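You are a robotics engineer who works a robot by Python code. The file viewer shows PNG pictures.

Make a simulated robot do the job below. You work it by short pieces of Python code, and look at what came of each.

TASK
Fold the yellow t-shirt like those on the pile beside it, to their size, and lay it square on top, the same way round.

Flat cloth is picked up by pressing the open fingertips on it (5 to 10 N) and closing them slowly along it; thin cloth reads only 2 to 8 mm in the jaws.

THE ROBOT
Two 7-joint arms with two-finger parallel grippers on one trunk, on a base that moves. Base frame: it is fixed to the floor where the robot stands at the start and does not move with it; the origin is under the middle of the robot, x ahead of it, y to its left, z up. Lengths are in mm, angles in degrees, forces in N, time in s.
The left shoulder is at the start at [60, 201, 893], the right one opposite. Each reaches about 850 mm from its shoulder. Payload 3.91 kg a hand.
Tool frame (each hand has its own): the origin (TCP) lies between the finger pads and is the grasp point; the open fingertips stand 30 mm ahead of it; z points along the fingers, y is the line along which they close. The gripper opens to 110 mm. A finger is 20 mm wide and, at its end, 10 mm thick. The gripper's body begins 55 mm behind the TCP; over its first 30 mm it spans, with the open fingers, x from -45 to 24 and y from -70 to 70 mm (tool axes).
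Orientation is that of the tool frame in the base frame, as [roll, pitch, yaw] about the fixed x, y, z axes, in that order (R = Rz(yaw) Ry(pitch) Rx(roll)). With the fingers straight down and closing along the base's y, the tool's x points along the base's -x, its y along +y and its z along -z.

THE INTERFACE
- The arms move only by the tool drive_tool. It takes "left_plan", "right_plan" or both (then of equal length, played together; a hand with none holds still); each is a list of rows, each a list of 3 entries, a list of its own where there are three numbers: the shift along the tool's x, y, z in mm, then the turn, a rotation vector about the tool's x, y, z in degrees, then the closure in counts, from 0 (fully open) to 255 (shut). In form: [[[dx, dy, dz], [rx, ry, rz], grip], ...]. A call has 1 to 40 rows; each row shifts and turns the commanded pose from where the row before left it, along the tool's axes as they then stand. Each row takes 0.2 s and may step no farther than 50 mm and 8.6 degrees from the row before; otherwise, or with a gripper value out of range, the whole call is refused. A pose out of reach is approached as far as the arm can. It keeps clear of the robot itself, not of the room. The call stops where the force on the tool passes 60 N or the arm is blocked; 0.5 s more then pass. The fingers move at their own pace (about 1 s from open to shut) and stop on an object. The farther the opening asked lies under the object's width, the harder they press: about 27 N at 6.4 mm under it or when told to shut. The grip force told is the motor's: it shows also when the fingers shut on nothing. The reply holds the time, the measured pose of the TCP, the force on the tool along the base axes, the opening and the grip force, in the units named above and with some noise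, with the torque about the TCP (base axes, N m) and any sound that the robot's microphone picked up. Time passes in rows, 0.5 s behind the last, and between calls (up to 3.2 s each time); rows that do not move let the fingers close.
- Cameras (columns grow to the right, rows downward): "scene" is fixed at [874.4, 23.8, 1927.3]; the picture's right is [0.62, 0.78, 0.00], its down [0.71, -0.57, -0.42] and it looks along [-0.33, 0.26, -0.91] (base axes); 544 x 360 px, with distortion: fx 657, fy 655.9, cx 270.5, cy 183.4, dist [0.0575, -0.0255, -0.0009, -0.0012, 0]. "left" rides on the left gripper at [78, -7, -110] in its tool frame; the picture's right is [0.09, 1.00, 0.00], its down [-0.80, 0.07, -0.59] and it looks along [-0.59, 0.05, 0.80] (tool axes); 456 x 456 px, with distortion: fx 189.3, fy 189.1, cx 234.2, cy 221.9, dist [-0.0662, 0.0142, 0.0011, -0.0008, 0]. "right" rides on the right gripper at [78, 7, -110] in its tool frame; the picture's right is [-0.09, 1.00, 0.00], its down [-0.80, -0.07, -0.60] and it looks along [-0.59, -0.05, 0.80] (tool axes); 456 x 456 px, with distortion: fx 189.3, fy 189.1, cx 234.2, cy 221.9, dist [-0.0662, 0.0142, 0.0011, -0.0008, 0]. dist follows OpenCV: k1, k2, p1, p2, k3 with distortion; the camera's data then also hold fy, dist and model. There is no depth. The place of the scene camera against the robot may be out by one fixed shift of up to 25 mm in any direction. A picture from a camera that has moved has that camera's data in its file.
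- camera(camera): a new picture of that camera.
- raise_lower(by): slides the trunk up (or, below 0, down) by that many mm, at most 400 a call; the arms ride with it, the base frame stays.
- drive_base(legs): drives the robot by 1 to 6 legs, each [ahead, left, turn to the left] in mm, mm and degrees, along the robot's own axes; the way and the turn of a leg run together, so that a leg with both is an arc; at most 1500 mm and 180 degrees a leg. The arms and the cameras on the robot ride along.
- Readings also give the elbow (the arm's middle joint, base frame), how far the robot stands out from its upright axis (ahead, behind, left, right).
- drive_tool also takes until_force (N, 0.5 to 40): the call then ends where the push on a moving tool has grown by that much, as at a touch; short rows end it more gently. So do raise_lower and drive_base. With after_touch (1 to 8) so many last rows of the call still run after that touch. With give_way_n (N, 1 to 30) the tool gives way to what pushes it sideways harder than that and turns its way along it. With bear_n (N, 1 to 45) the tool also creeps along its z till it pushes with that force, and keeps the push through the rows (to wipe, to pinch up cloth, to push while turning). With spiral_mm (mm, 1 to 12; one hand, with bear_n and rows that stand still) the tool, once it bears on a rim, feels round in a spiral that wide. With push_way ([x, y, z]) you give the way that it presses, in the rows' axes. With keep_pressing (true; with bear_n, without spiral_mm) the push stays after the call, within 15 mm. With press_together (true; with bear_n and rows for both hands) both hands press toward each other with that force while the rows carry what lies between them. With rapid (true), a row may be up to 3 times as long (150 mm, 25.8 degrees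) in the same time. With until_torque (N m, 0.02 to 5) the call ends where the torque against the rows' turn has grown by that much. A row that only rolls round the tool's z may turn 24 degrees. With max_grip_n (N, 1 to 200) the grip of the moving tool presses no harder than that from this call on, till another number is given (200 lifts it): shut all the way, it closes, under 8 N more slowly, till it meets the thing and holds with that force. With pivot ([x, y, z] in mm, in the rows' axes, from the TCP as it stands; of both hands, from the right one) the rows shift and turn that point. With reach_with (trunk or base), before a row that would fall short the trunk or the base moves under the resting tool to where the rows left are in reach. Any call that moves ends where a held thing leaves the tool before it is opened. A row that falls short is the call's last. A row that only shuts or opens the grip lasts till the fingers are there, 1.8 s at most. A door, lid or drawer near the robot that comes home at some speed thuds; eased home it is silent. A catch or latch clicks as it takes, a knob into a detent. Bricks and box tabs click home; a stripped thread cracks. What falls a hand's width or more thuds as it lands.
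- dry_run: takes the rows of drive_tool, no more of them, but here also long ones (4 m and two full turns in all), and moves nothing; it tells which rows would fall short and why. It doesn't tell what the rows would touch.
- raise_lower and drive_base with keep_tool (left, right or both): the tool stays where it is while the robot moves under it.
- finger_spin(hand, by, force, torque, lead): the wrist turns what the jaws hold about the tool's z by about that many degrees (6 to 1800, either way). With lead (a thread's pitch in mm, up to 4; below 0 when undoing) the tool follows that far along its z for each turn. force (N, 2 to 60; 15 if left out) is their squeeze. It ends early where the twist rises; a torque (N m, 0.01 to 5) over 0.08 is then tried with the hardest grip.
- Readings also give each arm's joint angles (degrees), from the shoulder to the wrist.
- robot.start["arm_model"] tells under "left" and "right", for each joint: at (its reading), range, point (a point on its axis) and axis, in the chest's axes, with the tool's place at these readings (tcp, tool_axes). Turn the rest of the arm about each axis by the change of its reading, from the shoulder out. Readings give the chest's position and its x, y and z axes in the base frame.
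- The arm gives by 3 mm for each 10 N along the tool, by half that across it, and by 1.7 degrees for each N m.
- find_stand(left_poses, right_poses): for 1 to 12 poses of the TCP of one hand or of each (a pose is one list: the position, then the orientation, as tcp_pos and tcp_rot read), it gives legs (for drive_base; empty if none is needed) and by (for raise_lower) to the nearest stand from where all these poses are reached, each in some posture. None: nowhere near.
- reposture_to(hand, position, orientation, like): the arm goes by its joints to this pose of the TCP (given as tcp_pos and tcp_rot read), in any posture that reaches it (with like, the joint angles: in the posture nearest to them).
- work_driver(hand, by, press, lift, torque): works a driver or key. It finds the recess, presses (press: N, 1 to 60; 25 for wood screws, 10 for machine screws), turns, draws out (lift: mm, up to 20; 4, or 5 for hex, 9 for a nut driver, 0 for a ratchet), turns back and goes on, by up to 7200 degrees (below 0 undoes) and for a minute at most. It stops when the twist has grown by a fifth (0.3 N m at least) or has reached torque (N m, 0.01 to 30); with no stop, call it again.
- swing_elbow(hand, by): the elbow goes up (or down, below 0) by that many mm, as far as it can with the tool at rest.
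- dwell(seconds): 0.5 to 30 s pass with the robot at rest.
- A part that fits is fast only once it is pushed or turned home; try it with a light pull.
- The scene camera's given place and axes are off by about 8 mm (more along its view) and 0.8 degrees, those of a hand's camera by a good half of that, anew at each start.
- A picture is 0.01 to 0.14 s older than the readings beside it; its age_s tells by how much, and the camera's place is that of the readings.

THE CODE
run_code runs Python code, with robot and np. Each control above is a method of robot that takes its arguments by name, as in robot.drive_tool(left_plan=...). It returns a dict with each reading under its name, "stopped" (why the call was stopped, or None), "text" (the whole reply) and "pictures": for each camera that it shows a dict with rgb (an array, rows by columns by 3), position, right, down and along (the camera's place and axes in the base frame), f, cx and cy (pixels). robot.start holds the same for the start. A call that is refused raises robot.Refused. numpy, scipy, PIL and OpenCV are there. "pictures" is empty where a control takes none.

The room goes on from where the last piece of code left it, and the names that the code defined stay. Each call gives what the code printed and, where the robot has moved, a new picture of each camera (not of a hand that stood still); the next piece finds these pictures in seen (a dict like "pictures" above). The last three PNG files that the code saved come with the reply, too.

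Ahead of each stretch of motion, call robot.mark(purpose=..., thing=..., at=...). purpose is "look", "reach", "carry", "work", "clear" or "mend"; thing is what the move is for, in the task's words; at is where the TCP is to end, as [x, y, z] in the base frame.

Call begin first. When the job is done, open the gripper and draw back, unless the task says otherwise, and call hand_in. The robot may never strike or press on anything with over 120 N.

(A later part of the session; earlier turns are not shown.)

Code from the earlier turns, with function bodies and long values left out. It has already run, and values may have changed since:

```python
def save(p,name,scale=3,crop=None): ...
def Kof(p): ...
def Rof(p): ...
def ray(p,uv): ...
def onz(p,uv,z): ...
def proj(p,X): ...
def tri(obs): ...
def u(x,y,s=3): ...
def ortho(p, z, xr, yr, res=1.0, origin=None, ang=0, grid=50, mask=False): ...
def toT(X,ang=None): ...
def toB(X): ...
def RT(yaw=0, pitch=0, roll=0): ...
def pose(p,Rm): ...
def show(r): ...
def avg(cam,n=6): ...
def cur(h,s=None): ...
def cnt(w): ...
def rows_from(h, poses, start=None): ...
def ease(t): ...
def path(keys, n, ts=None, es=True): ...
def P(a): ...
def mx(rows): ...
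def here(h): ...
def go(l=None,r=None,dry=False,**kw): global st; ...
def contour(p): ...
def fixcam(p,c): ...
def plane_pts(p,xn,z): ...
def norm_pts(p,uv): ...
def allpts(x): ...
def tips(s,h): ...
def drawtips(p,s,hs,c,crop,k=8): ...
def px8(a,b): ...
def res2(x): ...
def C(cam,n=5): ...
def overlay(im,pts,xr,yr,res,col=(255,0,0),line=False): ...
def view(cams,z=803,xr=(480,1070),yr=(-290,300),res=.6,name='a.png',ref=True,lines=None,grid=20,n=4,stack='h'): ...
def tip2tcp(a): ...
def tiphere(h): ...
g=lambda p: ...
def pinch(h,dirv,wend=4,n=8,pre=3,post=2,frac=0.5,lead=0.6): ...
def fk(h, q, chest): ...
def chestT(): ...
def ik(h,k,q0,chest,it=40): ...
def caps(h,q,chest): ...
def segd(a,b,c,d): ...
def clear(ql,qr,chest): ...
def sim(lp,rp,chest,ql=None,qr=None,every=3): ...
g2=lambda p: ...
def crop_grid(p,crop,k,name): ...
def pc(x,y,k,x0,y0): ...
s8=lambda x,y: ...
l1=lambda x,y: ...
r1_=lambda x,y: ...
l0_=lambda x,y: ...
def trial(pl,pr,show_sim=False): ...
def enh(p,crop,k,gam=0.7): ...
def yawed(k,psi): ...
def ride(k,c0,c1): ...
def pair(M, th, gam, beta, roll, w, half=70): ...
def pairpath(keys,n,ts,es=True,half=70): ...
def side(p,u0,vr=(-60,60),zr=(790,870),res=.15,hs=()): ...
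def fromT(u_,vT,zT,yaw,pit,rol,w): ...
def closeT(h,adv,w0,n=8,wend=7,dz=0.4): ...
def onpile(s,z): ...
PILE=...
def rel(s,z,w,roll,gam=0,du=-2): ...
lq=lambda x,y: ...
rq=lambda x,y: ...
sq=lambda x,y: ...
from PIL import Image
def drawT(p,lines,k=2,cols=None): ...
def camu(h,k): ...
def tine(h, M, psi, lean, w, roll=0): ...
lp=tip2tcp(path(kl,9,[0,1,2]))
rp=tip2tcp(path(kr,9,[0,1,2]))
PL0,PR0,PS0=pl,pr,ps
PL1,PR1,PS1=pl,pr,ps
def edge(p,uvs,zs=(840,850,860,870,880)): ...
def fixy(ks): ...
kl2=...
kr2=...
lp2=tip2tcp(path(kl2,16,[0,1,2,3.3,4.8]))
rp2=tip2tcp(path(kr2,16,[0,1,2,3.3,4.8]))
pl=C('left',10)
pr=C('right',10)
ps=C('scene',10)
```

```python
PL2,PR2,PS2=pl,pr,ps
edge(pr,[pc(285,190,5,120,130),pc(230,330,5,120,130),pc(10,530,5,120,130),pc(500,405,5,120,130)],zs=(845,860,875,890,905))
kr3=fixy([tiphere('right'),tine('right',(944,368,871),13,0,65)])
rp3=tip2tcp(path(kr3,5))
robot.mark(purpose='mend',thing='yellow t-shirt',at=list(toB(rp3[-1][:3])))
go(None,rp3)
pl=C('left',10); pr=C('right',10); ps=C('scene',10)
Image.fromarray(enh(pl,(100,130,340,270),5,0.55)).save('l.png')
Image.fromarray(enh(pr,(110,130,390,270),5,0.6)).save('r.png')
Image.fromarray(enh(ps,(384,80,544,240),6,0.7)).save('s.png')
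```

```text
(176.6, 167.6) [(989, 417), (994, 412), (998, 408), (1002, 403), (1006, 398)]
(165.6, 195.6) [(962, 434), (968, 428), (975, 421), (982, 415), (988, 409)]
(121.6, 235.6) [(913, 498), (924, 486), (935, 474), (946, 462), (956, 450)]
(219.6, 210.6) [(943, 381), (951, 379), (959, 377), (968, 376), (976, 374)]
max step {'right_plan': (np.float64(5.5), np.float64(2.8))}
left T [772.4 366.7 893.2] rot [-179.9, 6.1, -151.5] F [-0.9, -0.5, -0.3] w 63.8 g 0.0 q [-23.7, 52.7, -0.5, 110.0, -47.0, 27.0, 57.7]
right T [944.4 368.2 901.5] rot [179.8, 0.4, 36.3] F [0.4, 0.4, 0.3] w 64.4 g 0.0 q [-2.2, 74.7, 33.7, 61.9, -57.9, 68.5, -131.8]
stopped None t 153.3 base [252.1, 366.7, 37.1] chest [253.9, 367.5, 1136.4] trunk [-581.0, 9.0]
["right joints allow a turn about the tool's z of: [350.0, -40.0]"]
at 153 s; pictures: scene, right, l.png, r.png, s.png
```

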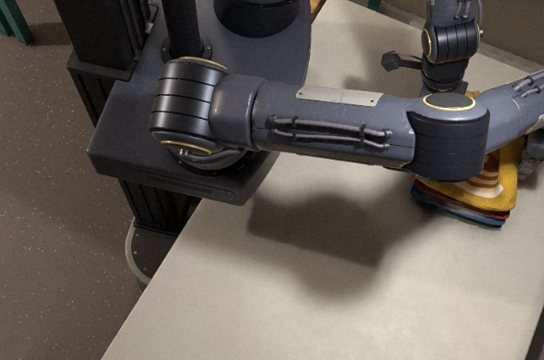

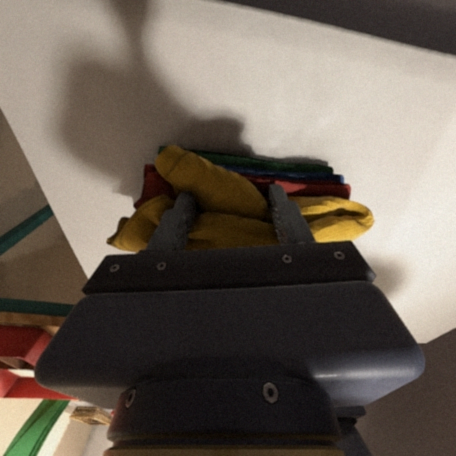

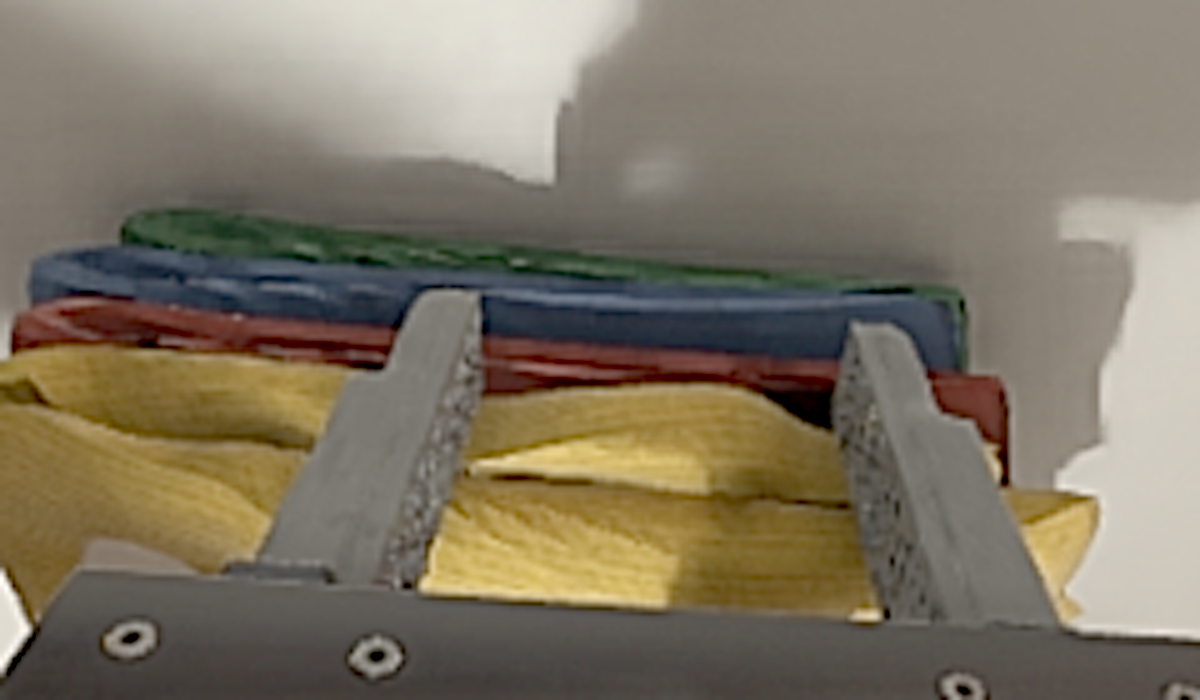

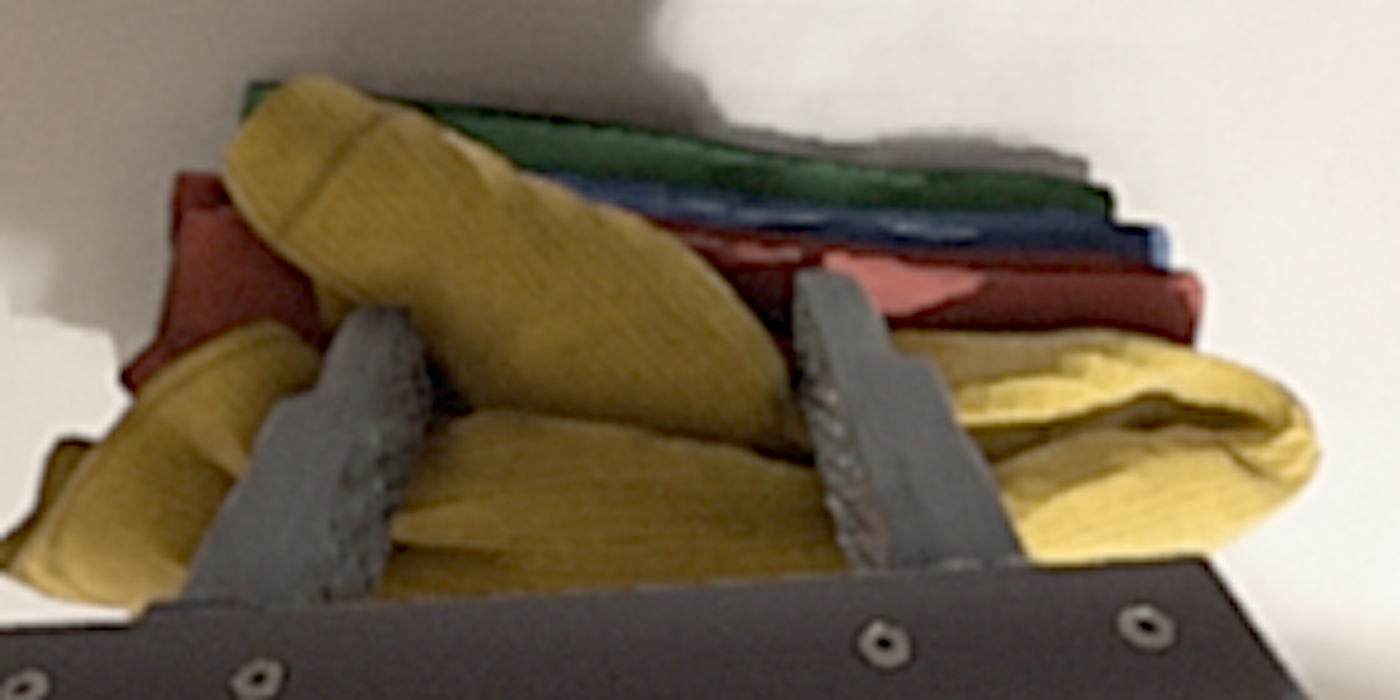

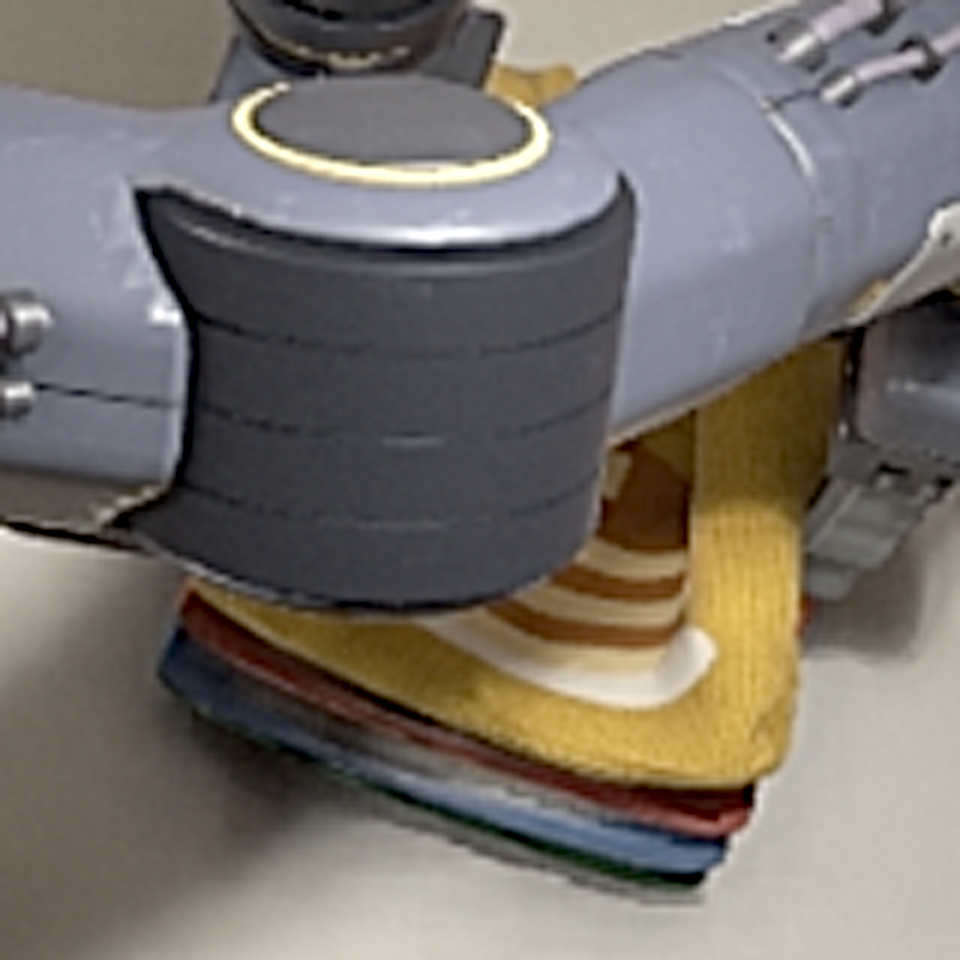

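```python
PL3,PR3,PS3=pl,pr,ps
kr4=fixy([tiphere('right'),tine('right',(968,370,880),3,6,60),tine('right',(1000,372,888),-14,16,50)])
rp4=tip2tcp(path(kr4,8,[0,1,2]))
print(np.array([camu('right',k) for k in rp4]).round()[:,0])
robot.mark(purpose='mend',thing='yellow t-shirt',at=list(toB(rp4[-1][:3])))
go(None,rp4)
pl=C('left',10); pr=C('right',10); ps=C('scene',10)
Image.fromarray(enh(pl,(100,130,340,270),5,0.55)).save('l.png')
Image.fromarray(enh(pr,(130,150,400,290),5,0.6)).save('r.png')
Image.fromarray(enh(ps,(384,80,544,240),6,0.7)).save('s.png')
```

```text
[1023. 1026. 1029. 1031. 1033. 1034. 1034. 1034.]
max step {'right_plan': (np.float64(8.3), np.float64(5.8))}
left T [772.4 366.7 893.2] rot [-179.9, 6.1, -151.5] F [-1.0, -0.7, -0.4] w 63.8 g 0.0 q [-23.7, 52.7, -0.5, 110.0, -47.0, 27.0, 57.7]
right T [992.1 374.4 917.2] rot [-179.7, -15.9, 9.6] F [-0.1, -0.1, 0.2] w 49.3 g 0.0 q [-9.1, 72.6, 23.5, 60.9, -64.4, 60.7, -99.5]
stopped None t 155.5 base [252.1, 366.7, 37.1] chest [253.9, 367.5, 1136.4] trunk [-581.0, 9.0]
["right joints allow a turn about the tool's z of: [310.0, -70.0]"]
at 156 s; pictures: scene, right, l.png, r.png, s.png
```

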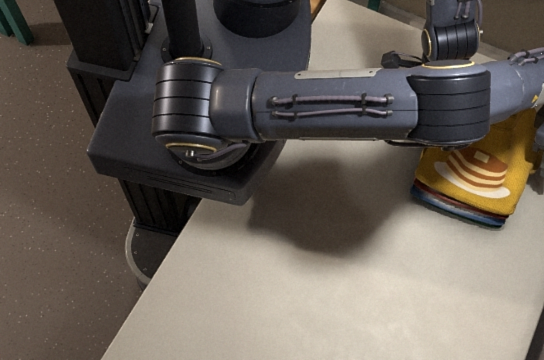

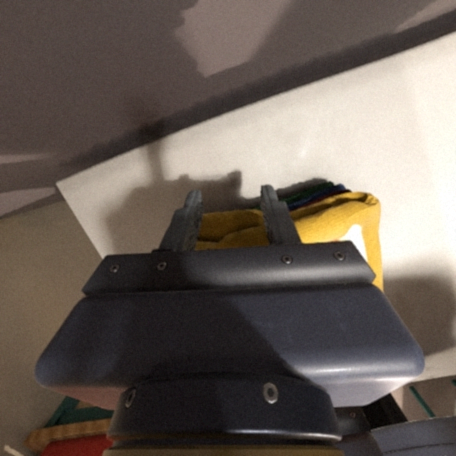

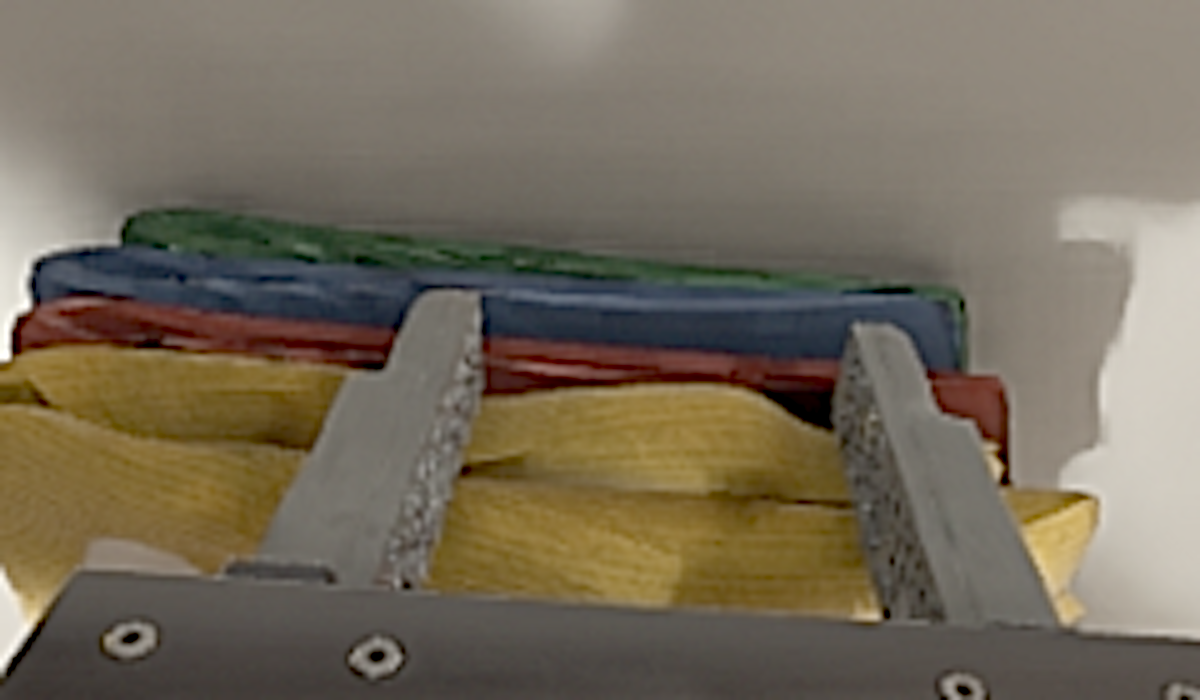

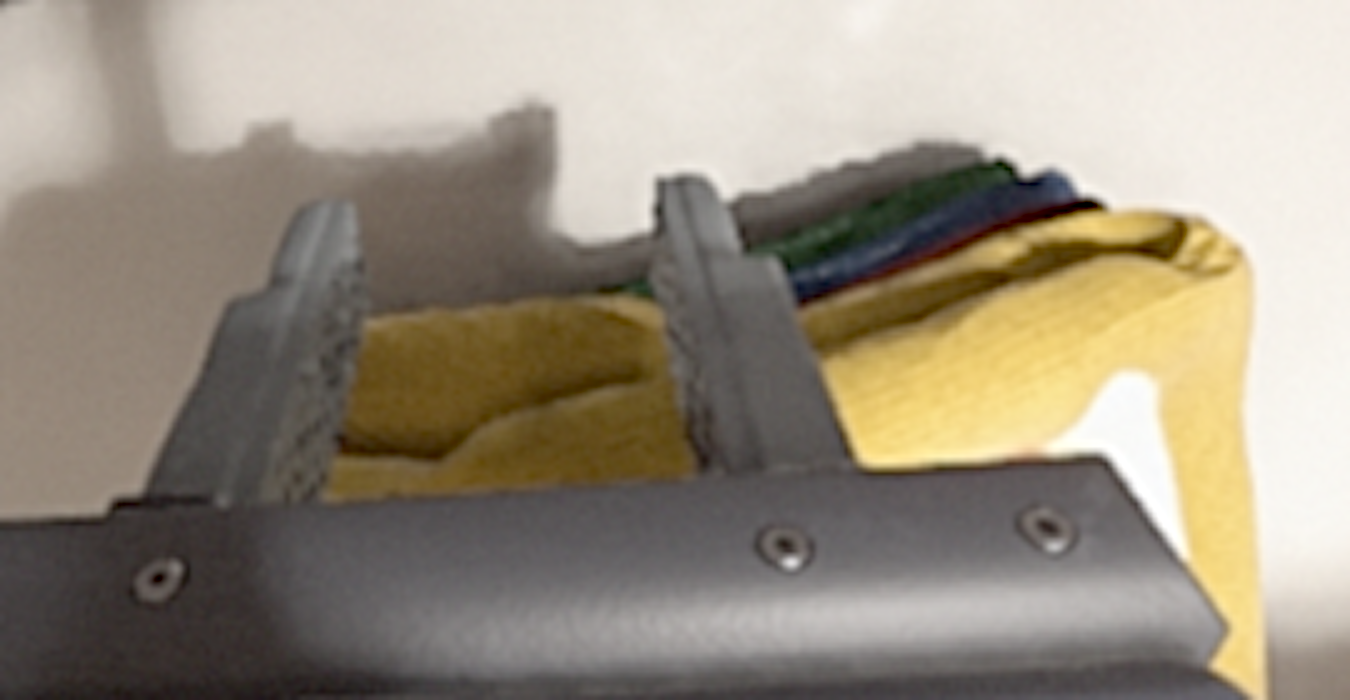

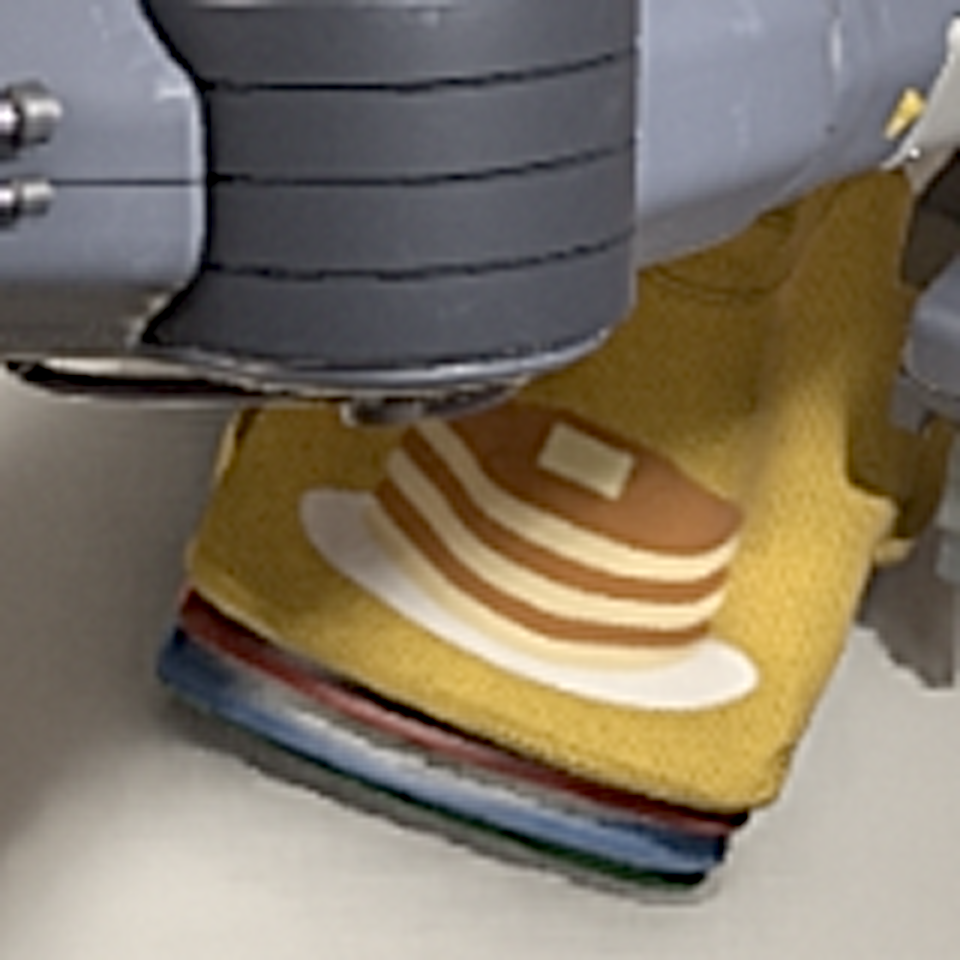

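```python
PL4,PR4,PS4=pl,pr,ps
q=lambda x,y:pc(x,y,5,130,150)
print('hem edge'); edge(pr,[q(370,320),q(480,303),q(600,295),q(660,305)],zs=(845,855,865,875))
print('top edge'); edge(pr,[q(340,455),q(440,458),q(500,415),q(640,380),q(850,350),q(1000,290),q(1130,255)],zs=(870,880,890,900))
q3=lambda x,y:pc(x,y,5,110,130)
print('hem edge 3'); edge(PR3,[q3(310,75),q3(410,110),q3(540,175),q3(680,235),q3(790,380),q3(228,170)],zs=(845,855,865,875))
print('red edge 3'); edge(PR3,[q3(180,175),q3(180,205),q3(830,255),q3(1200,275),q3(122,380)],zs=(845,850,855,860))
q2=lambda x,y:pc(x,y,5,120,130)
print('hem edge 2'); edge(PR2,[q2(285,188),q2(350,215),q2(540,260),q2(680,320),q2(240,235)],zs=(845,855,865,875))
```

```text
hem edge
(203.6, 213.6) [(984, 412), (986, 409), (989, 406), (991, 403)]
(225.6, 210.2) [(980, 387), (983, 385), (985, 384), (988, 382)]
(249.6, 208.6) [(973, 361), (976, 360), (979, 360), (982, 360)]
(261.6, 210.6) [(967, 349), (970, 349), (974, 349), (977, 349)]
top edge
(197.6, 240.6) [(964, 422), (968, 418), (972, 414), (976, 410)]
(217.6, 241.2) [(957, 402), (961, 399), (966, 396), (970, 394)]
(229.6, 232.6) [(963, 387), (967, 385), (971, 383), (975, 381)]
(257.6, 225.6) [(961, 357), (965, 357), (970, 357), (974, 357)]
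(299.6, 219.6) [(955, 315), (959, 317), (964, 320), (968, 322)]
(329.6, 207.6) [(958, 284), (962, 288), (967, 292), (971, 296)]
(355.6, 200.6) [(957, 259), (962, 264), (966, 269), (970, 275)]
hem edge 3
(171.6, 144.6) [(975, 423), (978, 421), (981, 418), (984, 415)]
(191.6, 151.6) [(972, 406), (975, 404), (978, 403), (981, 401)]
(217.6, 164.6) [(963, 382), (967, 382), (970, 382), (974, 381)]
(245.6, 176.6) [(955, 355), (959, 356), (963, 357), (967, 359)]
(267.6, 205.6) [(926, 326), (932, 329), (938, 332), (944, 335)]
(155.2, 163.6) [(956, 439), (960, 435), (965, 432), (969, 428)]
red edge 3
(145.6, 164.6) [(954, 448), (956, 446), (958, 444), (961, 442)]
(145.6, 170.6) [(948, 449), (951, 447), (953, 445), (955, 442)]
(275.6, 180.6) [(955, 325), (957, 327), (959, 328), (961, 330)]
(349.6, 184.6) [(962, 250), (964, 253), (966, 257), (968, 261)]
(134.0, 205.6) [(907, 466), (910, 464), (914, 461), (917, 458)]
hem edge 2
(176.6, 167.2) [(990, 417), (993, 414), (995, 411), (998, 408)]
(189.6, 172.6) [(984, 406), (987, 403), (990, 401), (994, 398)]
(227.6, 181.6) [(974, 371), (978, 370), (982, 370), (985, 369)]
(255.6, 193.6) [(961, 344), (965, 345), (970, 346), (974, 347)]
(167.6, 176.6) [(981, 428), (985, 424), (988, 420), (991, 416)]
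at 156 s; pictures: none, as the robot has not moved
```

```python
kr5=fixy([tiphere('right'),tine('right',(1005,380,863),-12,16,45),tine('right',(1003,382,841),-11,15,45),tine('right',(984,383,848),-4,10,45),tine('right',(966,384,860),4,3,45),tine('right',(944,386,861),11,0,45)])
rp5=tip2tcp(path(kr5,19,[0,1,2,3.1,4.2,5.5]))
print(np.array([camu('right',k) for k in rp5]).round()[:,0])
robot.mark(purpose='mend',thing='yellow t-shirt',at=list(toB(rp5[-1][:3])))
go(None,rp5)
pl=C('left',10); pr=C('right',10); ps=C('scene',10)
Image.fromarray(enh(pl,(100,130,340,270),5,0.55)).save('l.png')
Image.fromarray(enh(pr,(110,130,400,270),5,0.6)).save('r.png')
Image.fromarray(enh(ps,(384,80,544,240),6,0.7)).save('s.png')
```

```text
[1035. 1036. 1038. 1039. 1039. 1039. 1040. 1040. 1038. 1036. 1036. 1037.
 1038. 1036. 1033. 1030. 1027. 1024. 1022.]
max step {'right_plan': (np.float64(9.5), np.float64(3.8))}
left T [772.9 366.8 893.1] rot [-179.9, 6.0, -151.5] F [-1.4, -0.9, 0.5] w 63.8 g 0.1 q [-23.7, 52.8, -0.6, 109.8, -47.0, 27.1, 57.6]
right T [943.4 386.  891.1] rot [179.9, -0.4, 34.1] F [0.9, 1.0, 0.8] w 45.6 g 0.4 q [-4.3, 77.2, 32.8, 59.2, -57.9, 67.5, -129.1]
stopped None t 159.7 base [252.1, 366.7, 37.1] chest [253.8, 367.5, 1136.9] trunk [-581.0, 9.0]
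["right joints allow a turn about the tool's z of: [340.0, -40.0]"]
at 160 s; pictures: scene, right, l.png, r.png, s.png
```

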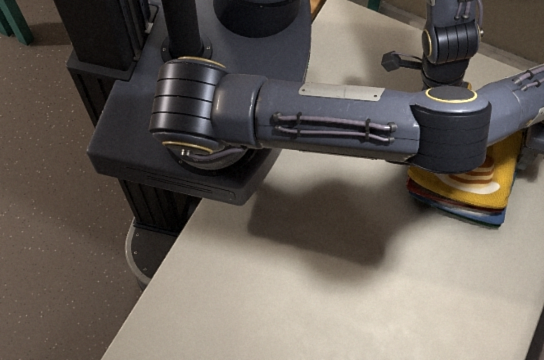

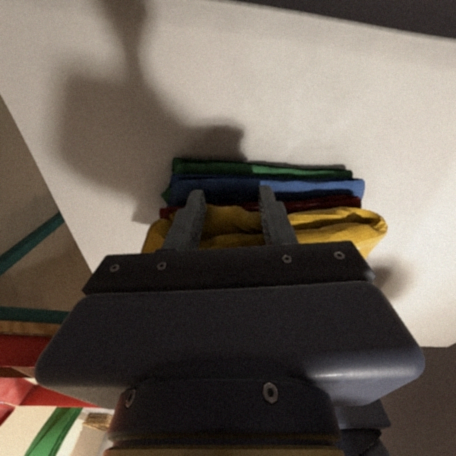

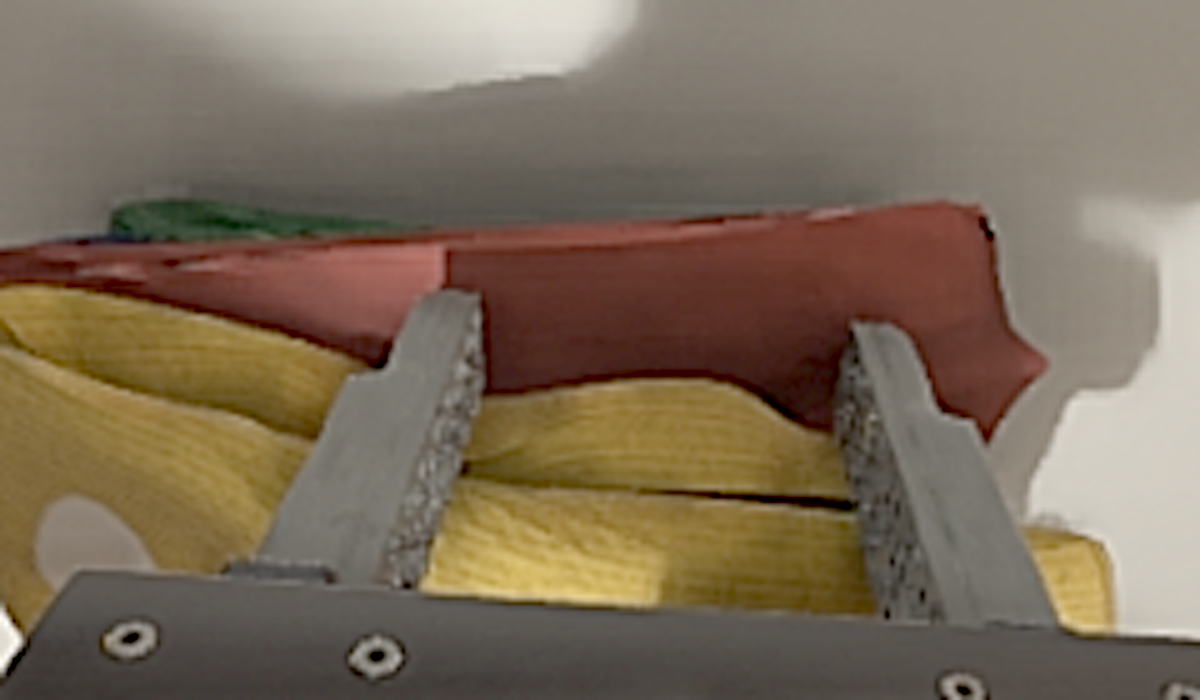

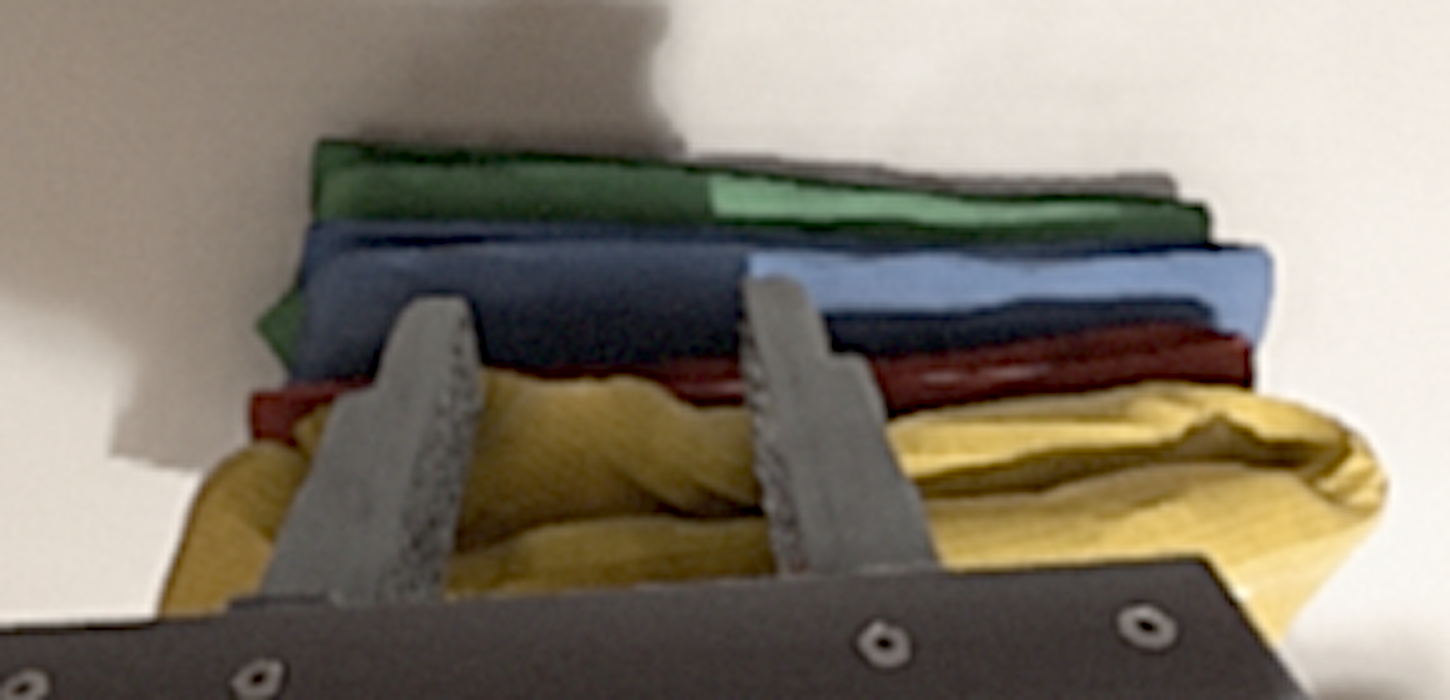

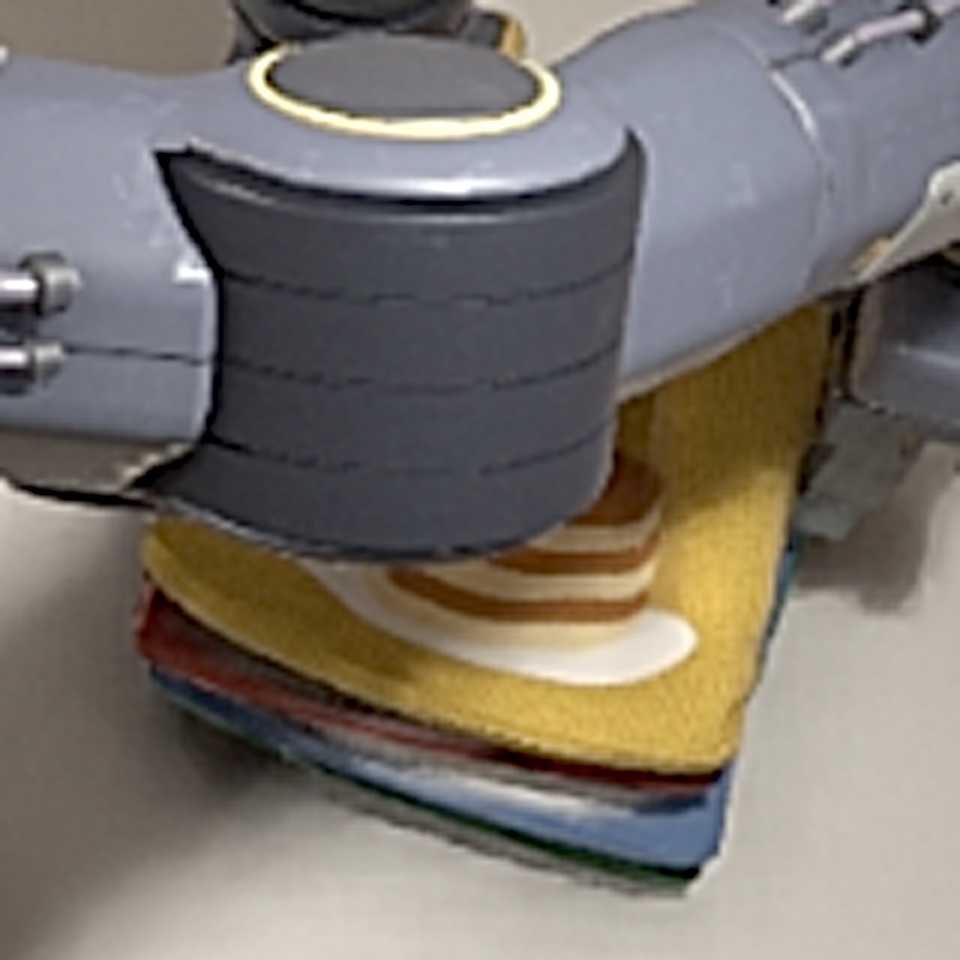

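```python
PL5,PR5,PS5=pl,pr,ps
q3=lambda x,y:pc(x,y,5,110,130)
print('BEFORE far side')
print('green'); edge(PR3,[q3(250,82),q3(1108,188)],zs=(803,808))
print('blue'); edge(PR3,[q3(1168,230),q3(700,195)],zs=(825,832))
print('red'); edge(PR3,[q3(180,175),q3(1200,275)],zs=(843,850))
print('NOW far side')
print('green'); edge(pr,[q3(318,142),q3(1208,205)],zs=(803,808))
print('blue'); edge(pr,[q3(308,228),q3(1270,250),q3(800,232)],zs=(825,832))
print('red'); edge(pr,[q3(250,395),q3(1250,340)],zs=(843,850))
ql_=lambda x,y:pc(x,y,5,100,130)
print('near before: green, blue, red'); edge(PL4,[ql_(125,225),ql_(962,290)],zs=(803,808)); edge(PL4,[ql_(32,270),ql_(950,298)],zs=(825,832)); edge(PL4,[ql_(15,320),ql_(1005,378),ql_(500,340)],zs=(843,850))
print('near now: green, red'); edge(pl,[ql_(112,218)],zs=(803,808)); edge(pl,[ql_(10,248),ql_(500,228),ql_(980,203),ql_(1047,365)],zs=(843,850))
view([PS1,ps],z=845,xr=(720,1020),yr=(200,500),res=0.4,name='a.png',ref=False,lines=[PILE])
Image.fromarray(np.vstack([enh(PL4,(60,130,340,260),4,0.55),enh(pl,(60,130,340,260),4,0.55)])).save('l.png')
```

```text
BEFORE far side
green
(159.6, 146.0) [(960, 448), (962, 446)]
(331.2, 167.2) [(964, 252), (966, 255)]
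blue
(343.2, 175.6) [(964, 247), (966, 252)]
(249.6, 168.6) [(956, 349), (959, 351)]
red
(145.6, 164.6) [(953, 449), (956, 446)]
(349.6, 184.6) [(962, 248), (964, 253)]
NOW far side
green
(173.2, 158.0) [(955, 449), (956, 447)]
(351.2, 170.6) [(963, 251), (964, 254)]
blue
(171.2, 175.2) [(944, 446), (948, 444)]
(363.6, 179.6) [(962, 248), (964, 254)]
(269.6, 176.0) [(954, 347), (956, 349)]
red
(159.6, 208.6) [(915, 455), (920, 453)]
(359.6, 197.6) [(949, 257), (952, 263)]
near before: green, blue, red
(124.6, 174.6) [(804, 242), (800, 245)]
(292.0, 187.6) [(785, 440), (782, 438)]
(106.0, 183.6) [(804, 231), (799, 236)]
(289.6, 189.2) [(775, 429), (771, 426)]
(102.6, 193.6) [(804, 237), (799, 242)]
(300.6, 205.2) [(781, 439), (777, 435)]
(199.6, 197.6) [(792, 336), (786, 336)]
near now: green, red
(122.0, 173.2) [(802, 240), (799, 242)]
(101.6, 179.2) [(787, 241), (782, 246)]
(199.6, 175.2) [(767, 334), (763, 335)]
(295.6, 170.2) [(745, 419), (742, 416)]
(309.0, 202.6) [(777, 446), (772, 442)]
at 160 s; pictures: a.png, l.png
```

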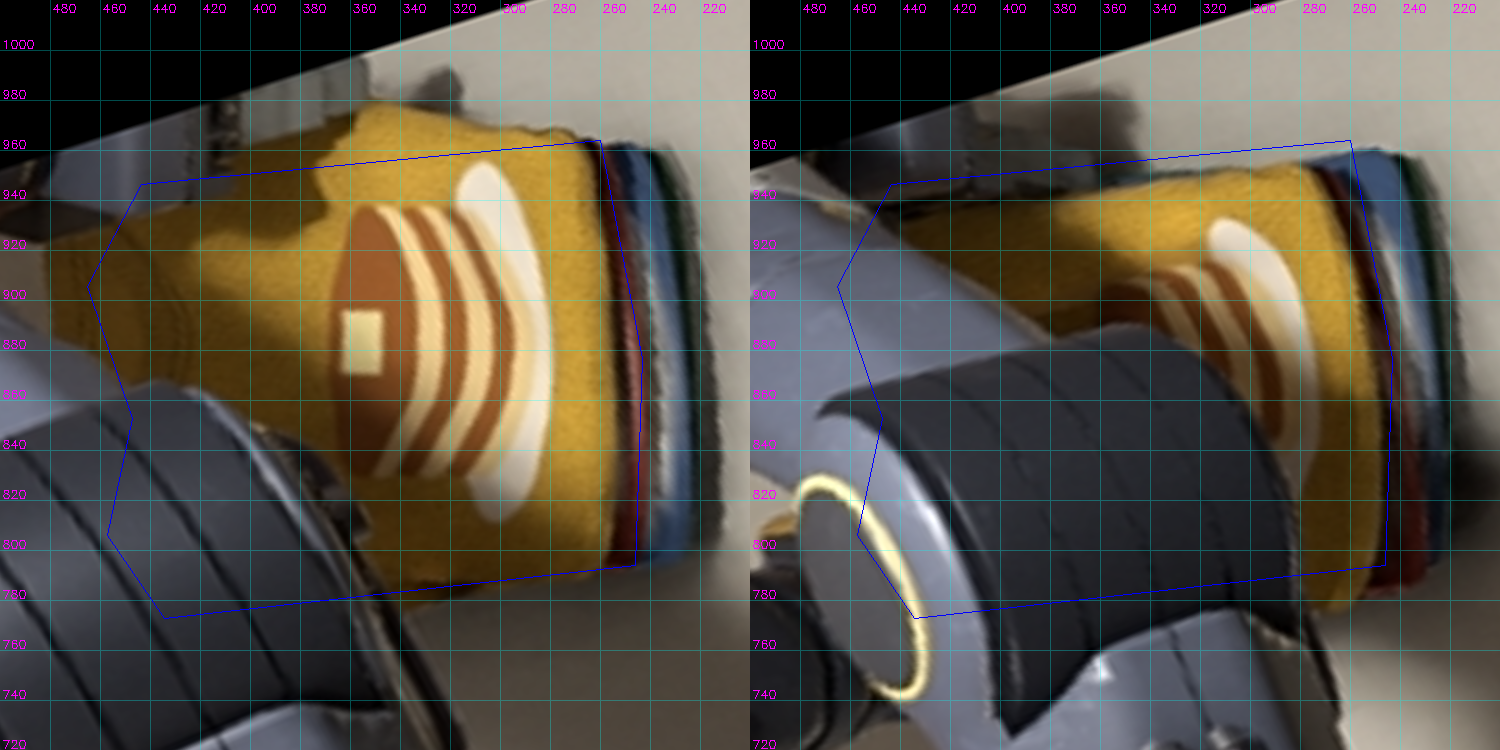

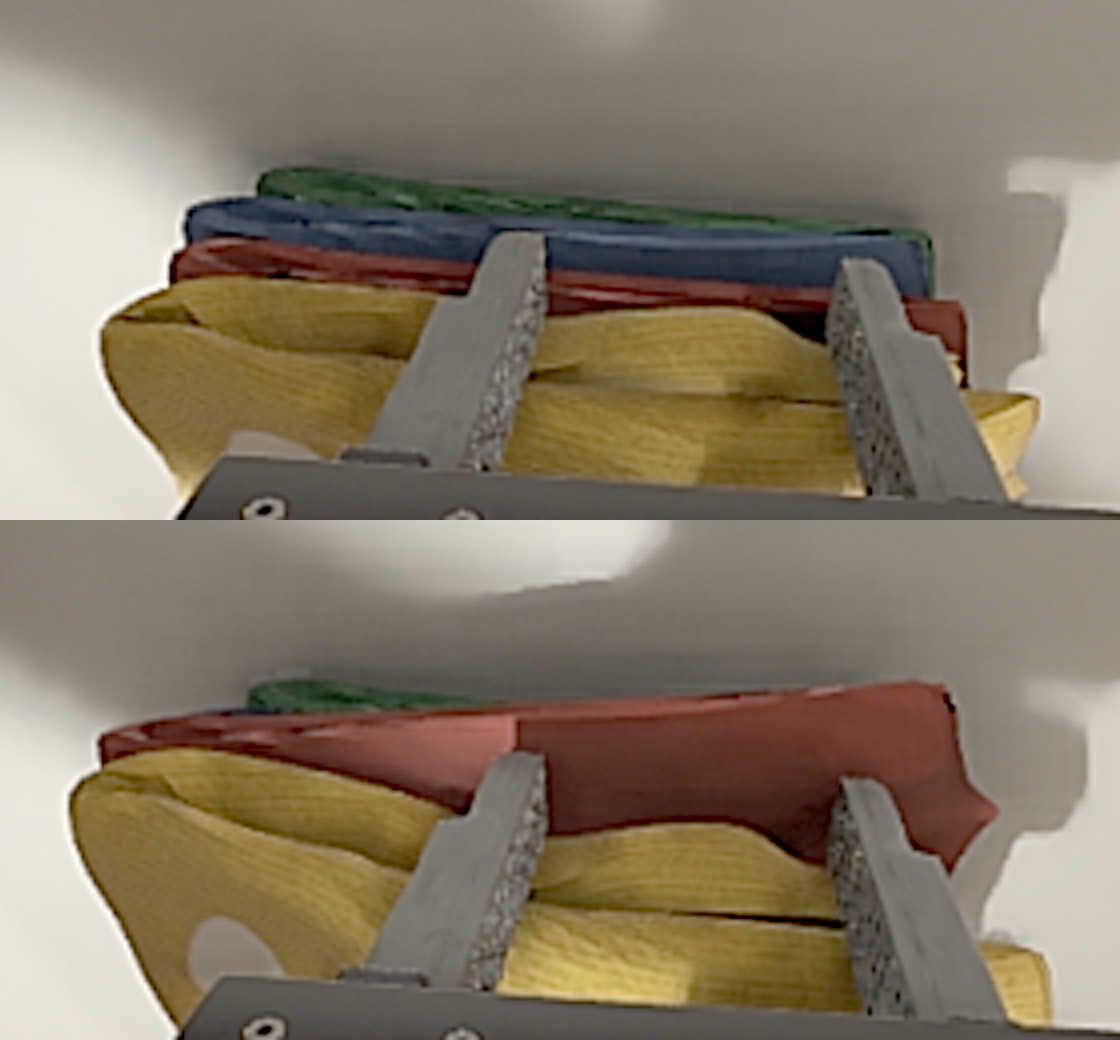

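```python
kl6=fixy([tiphere('left'),tine('left',(752,364,866),9,4,72),tine('left',(740,356,858),13,3,100),tine('left',(741,354,844),13.5,2,100),tine('left',(757,355,844),11,1,100),tine('left',(776,355,844),6.4,0,100)])
k0=tiphere('right');k1=k0.copy();k1[2]=868
lp6=tip2tcp(path(kl6,20,[0,1.1,2,2.9,4.2,5.8]));rp6=tip2tcp(path([k0,k1,k1],20,[0,2,5.8]))
sim(lp6,rp6,chestT(),every=4)
robot.mark(purpose='mend',thing='pile',at=list(toB(lp6[-1][:3])))
go(lp6,rp6)
pl=C('left',10); pr=C('right',10); ps=C('scene',10)
Image.fromarray(enh(pl,(80,130,360,270),5,0.55)).save('l.png')
Image.fromarray(enh(pr,(110,130,400,270),5,0.6)).save('r.png')
Image.fromarray(enh(ps,(384,80,544,240),6,0.7)).save('s.png')
```

```text
0 err 0 0 (54, 'wrist', 'fore') [-24  53   0 110 -47  27  58] [  -4   78   33   58  -58   68 -130]
4 err 0 0 (64, 'wrist', 'fore') [-25  52  -1 113 -45  27  61] [  -4   77   33   58  -57   68 -130]
8 err 0 0 (70, 'wrist', 'fore') [-27  55  -2 113 -44  25  66] [  -4   77   33   58  -57   69 -130]
12 err 0 0 (57, 'wrist', 'fore') [-23  57   0 109 -43  29  62] [  -4   77   33   58  -57   69 -130]
16 err 0 0 (41, 'wrist', 'fore') [-21  58   3 105 -42  32  56] [  -4   77   33   58  -57   69 -130]
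19 err 0 0 (35, 'wrist', 'fore') [-20  58   4 103 -42  34  53] [  -4   77   33   58  -57   69 -130]
max step {'left_plan': (np.float64(7.6), np.float64(1.8)), 'right_plan': (np.float64(1.2), np.float64(0.5))}
left T [775.  354.1 873.4] rot [179.9, -0.3, -150.3] F [-3.2, -2.1, 0.1] w 100.5 g 0.0 q [-20.3, 58.1, 3.7, 103.5, -41.5, 33.9, 53.0]
right T [944.2 385.9 898.3] rot [179.9, 0.3, 34.1] F [1.7, 1.6, 1.1] w 45.1 g 0.2 q [-4.4, 76.8, 33.2, 58.4, -57.0, 68.9, -130.0]
stopped None t 164.4 base [252.1, 366.7, 37.1] chest [253.9, 367.5, 1136.9] trunk [-581.0, 9.0]
["left joints allow a turn about the tool's z of: [240.0, -200.0]", "right joints allow a turn about the tool's z of: [340.0, -40.0]"]
at 166 s; pictures: scene, right, left, l.png, r.png, s.png
```

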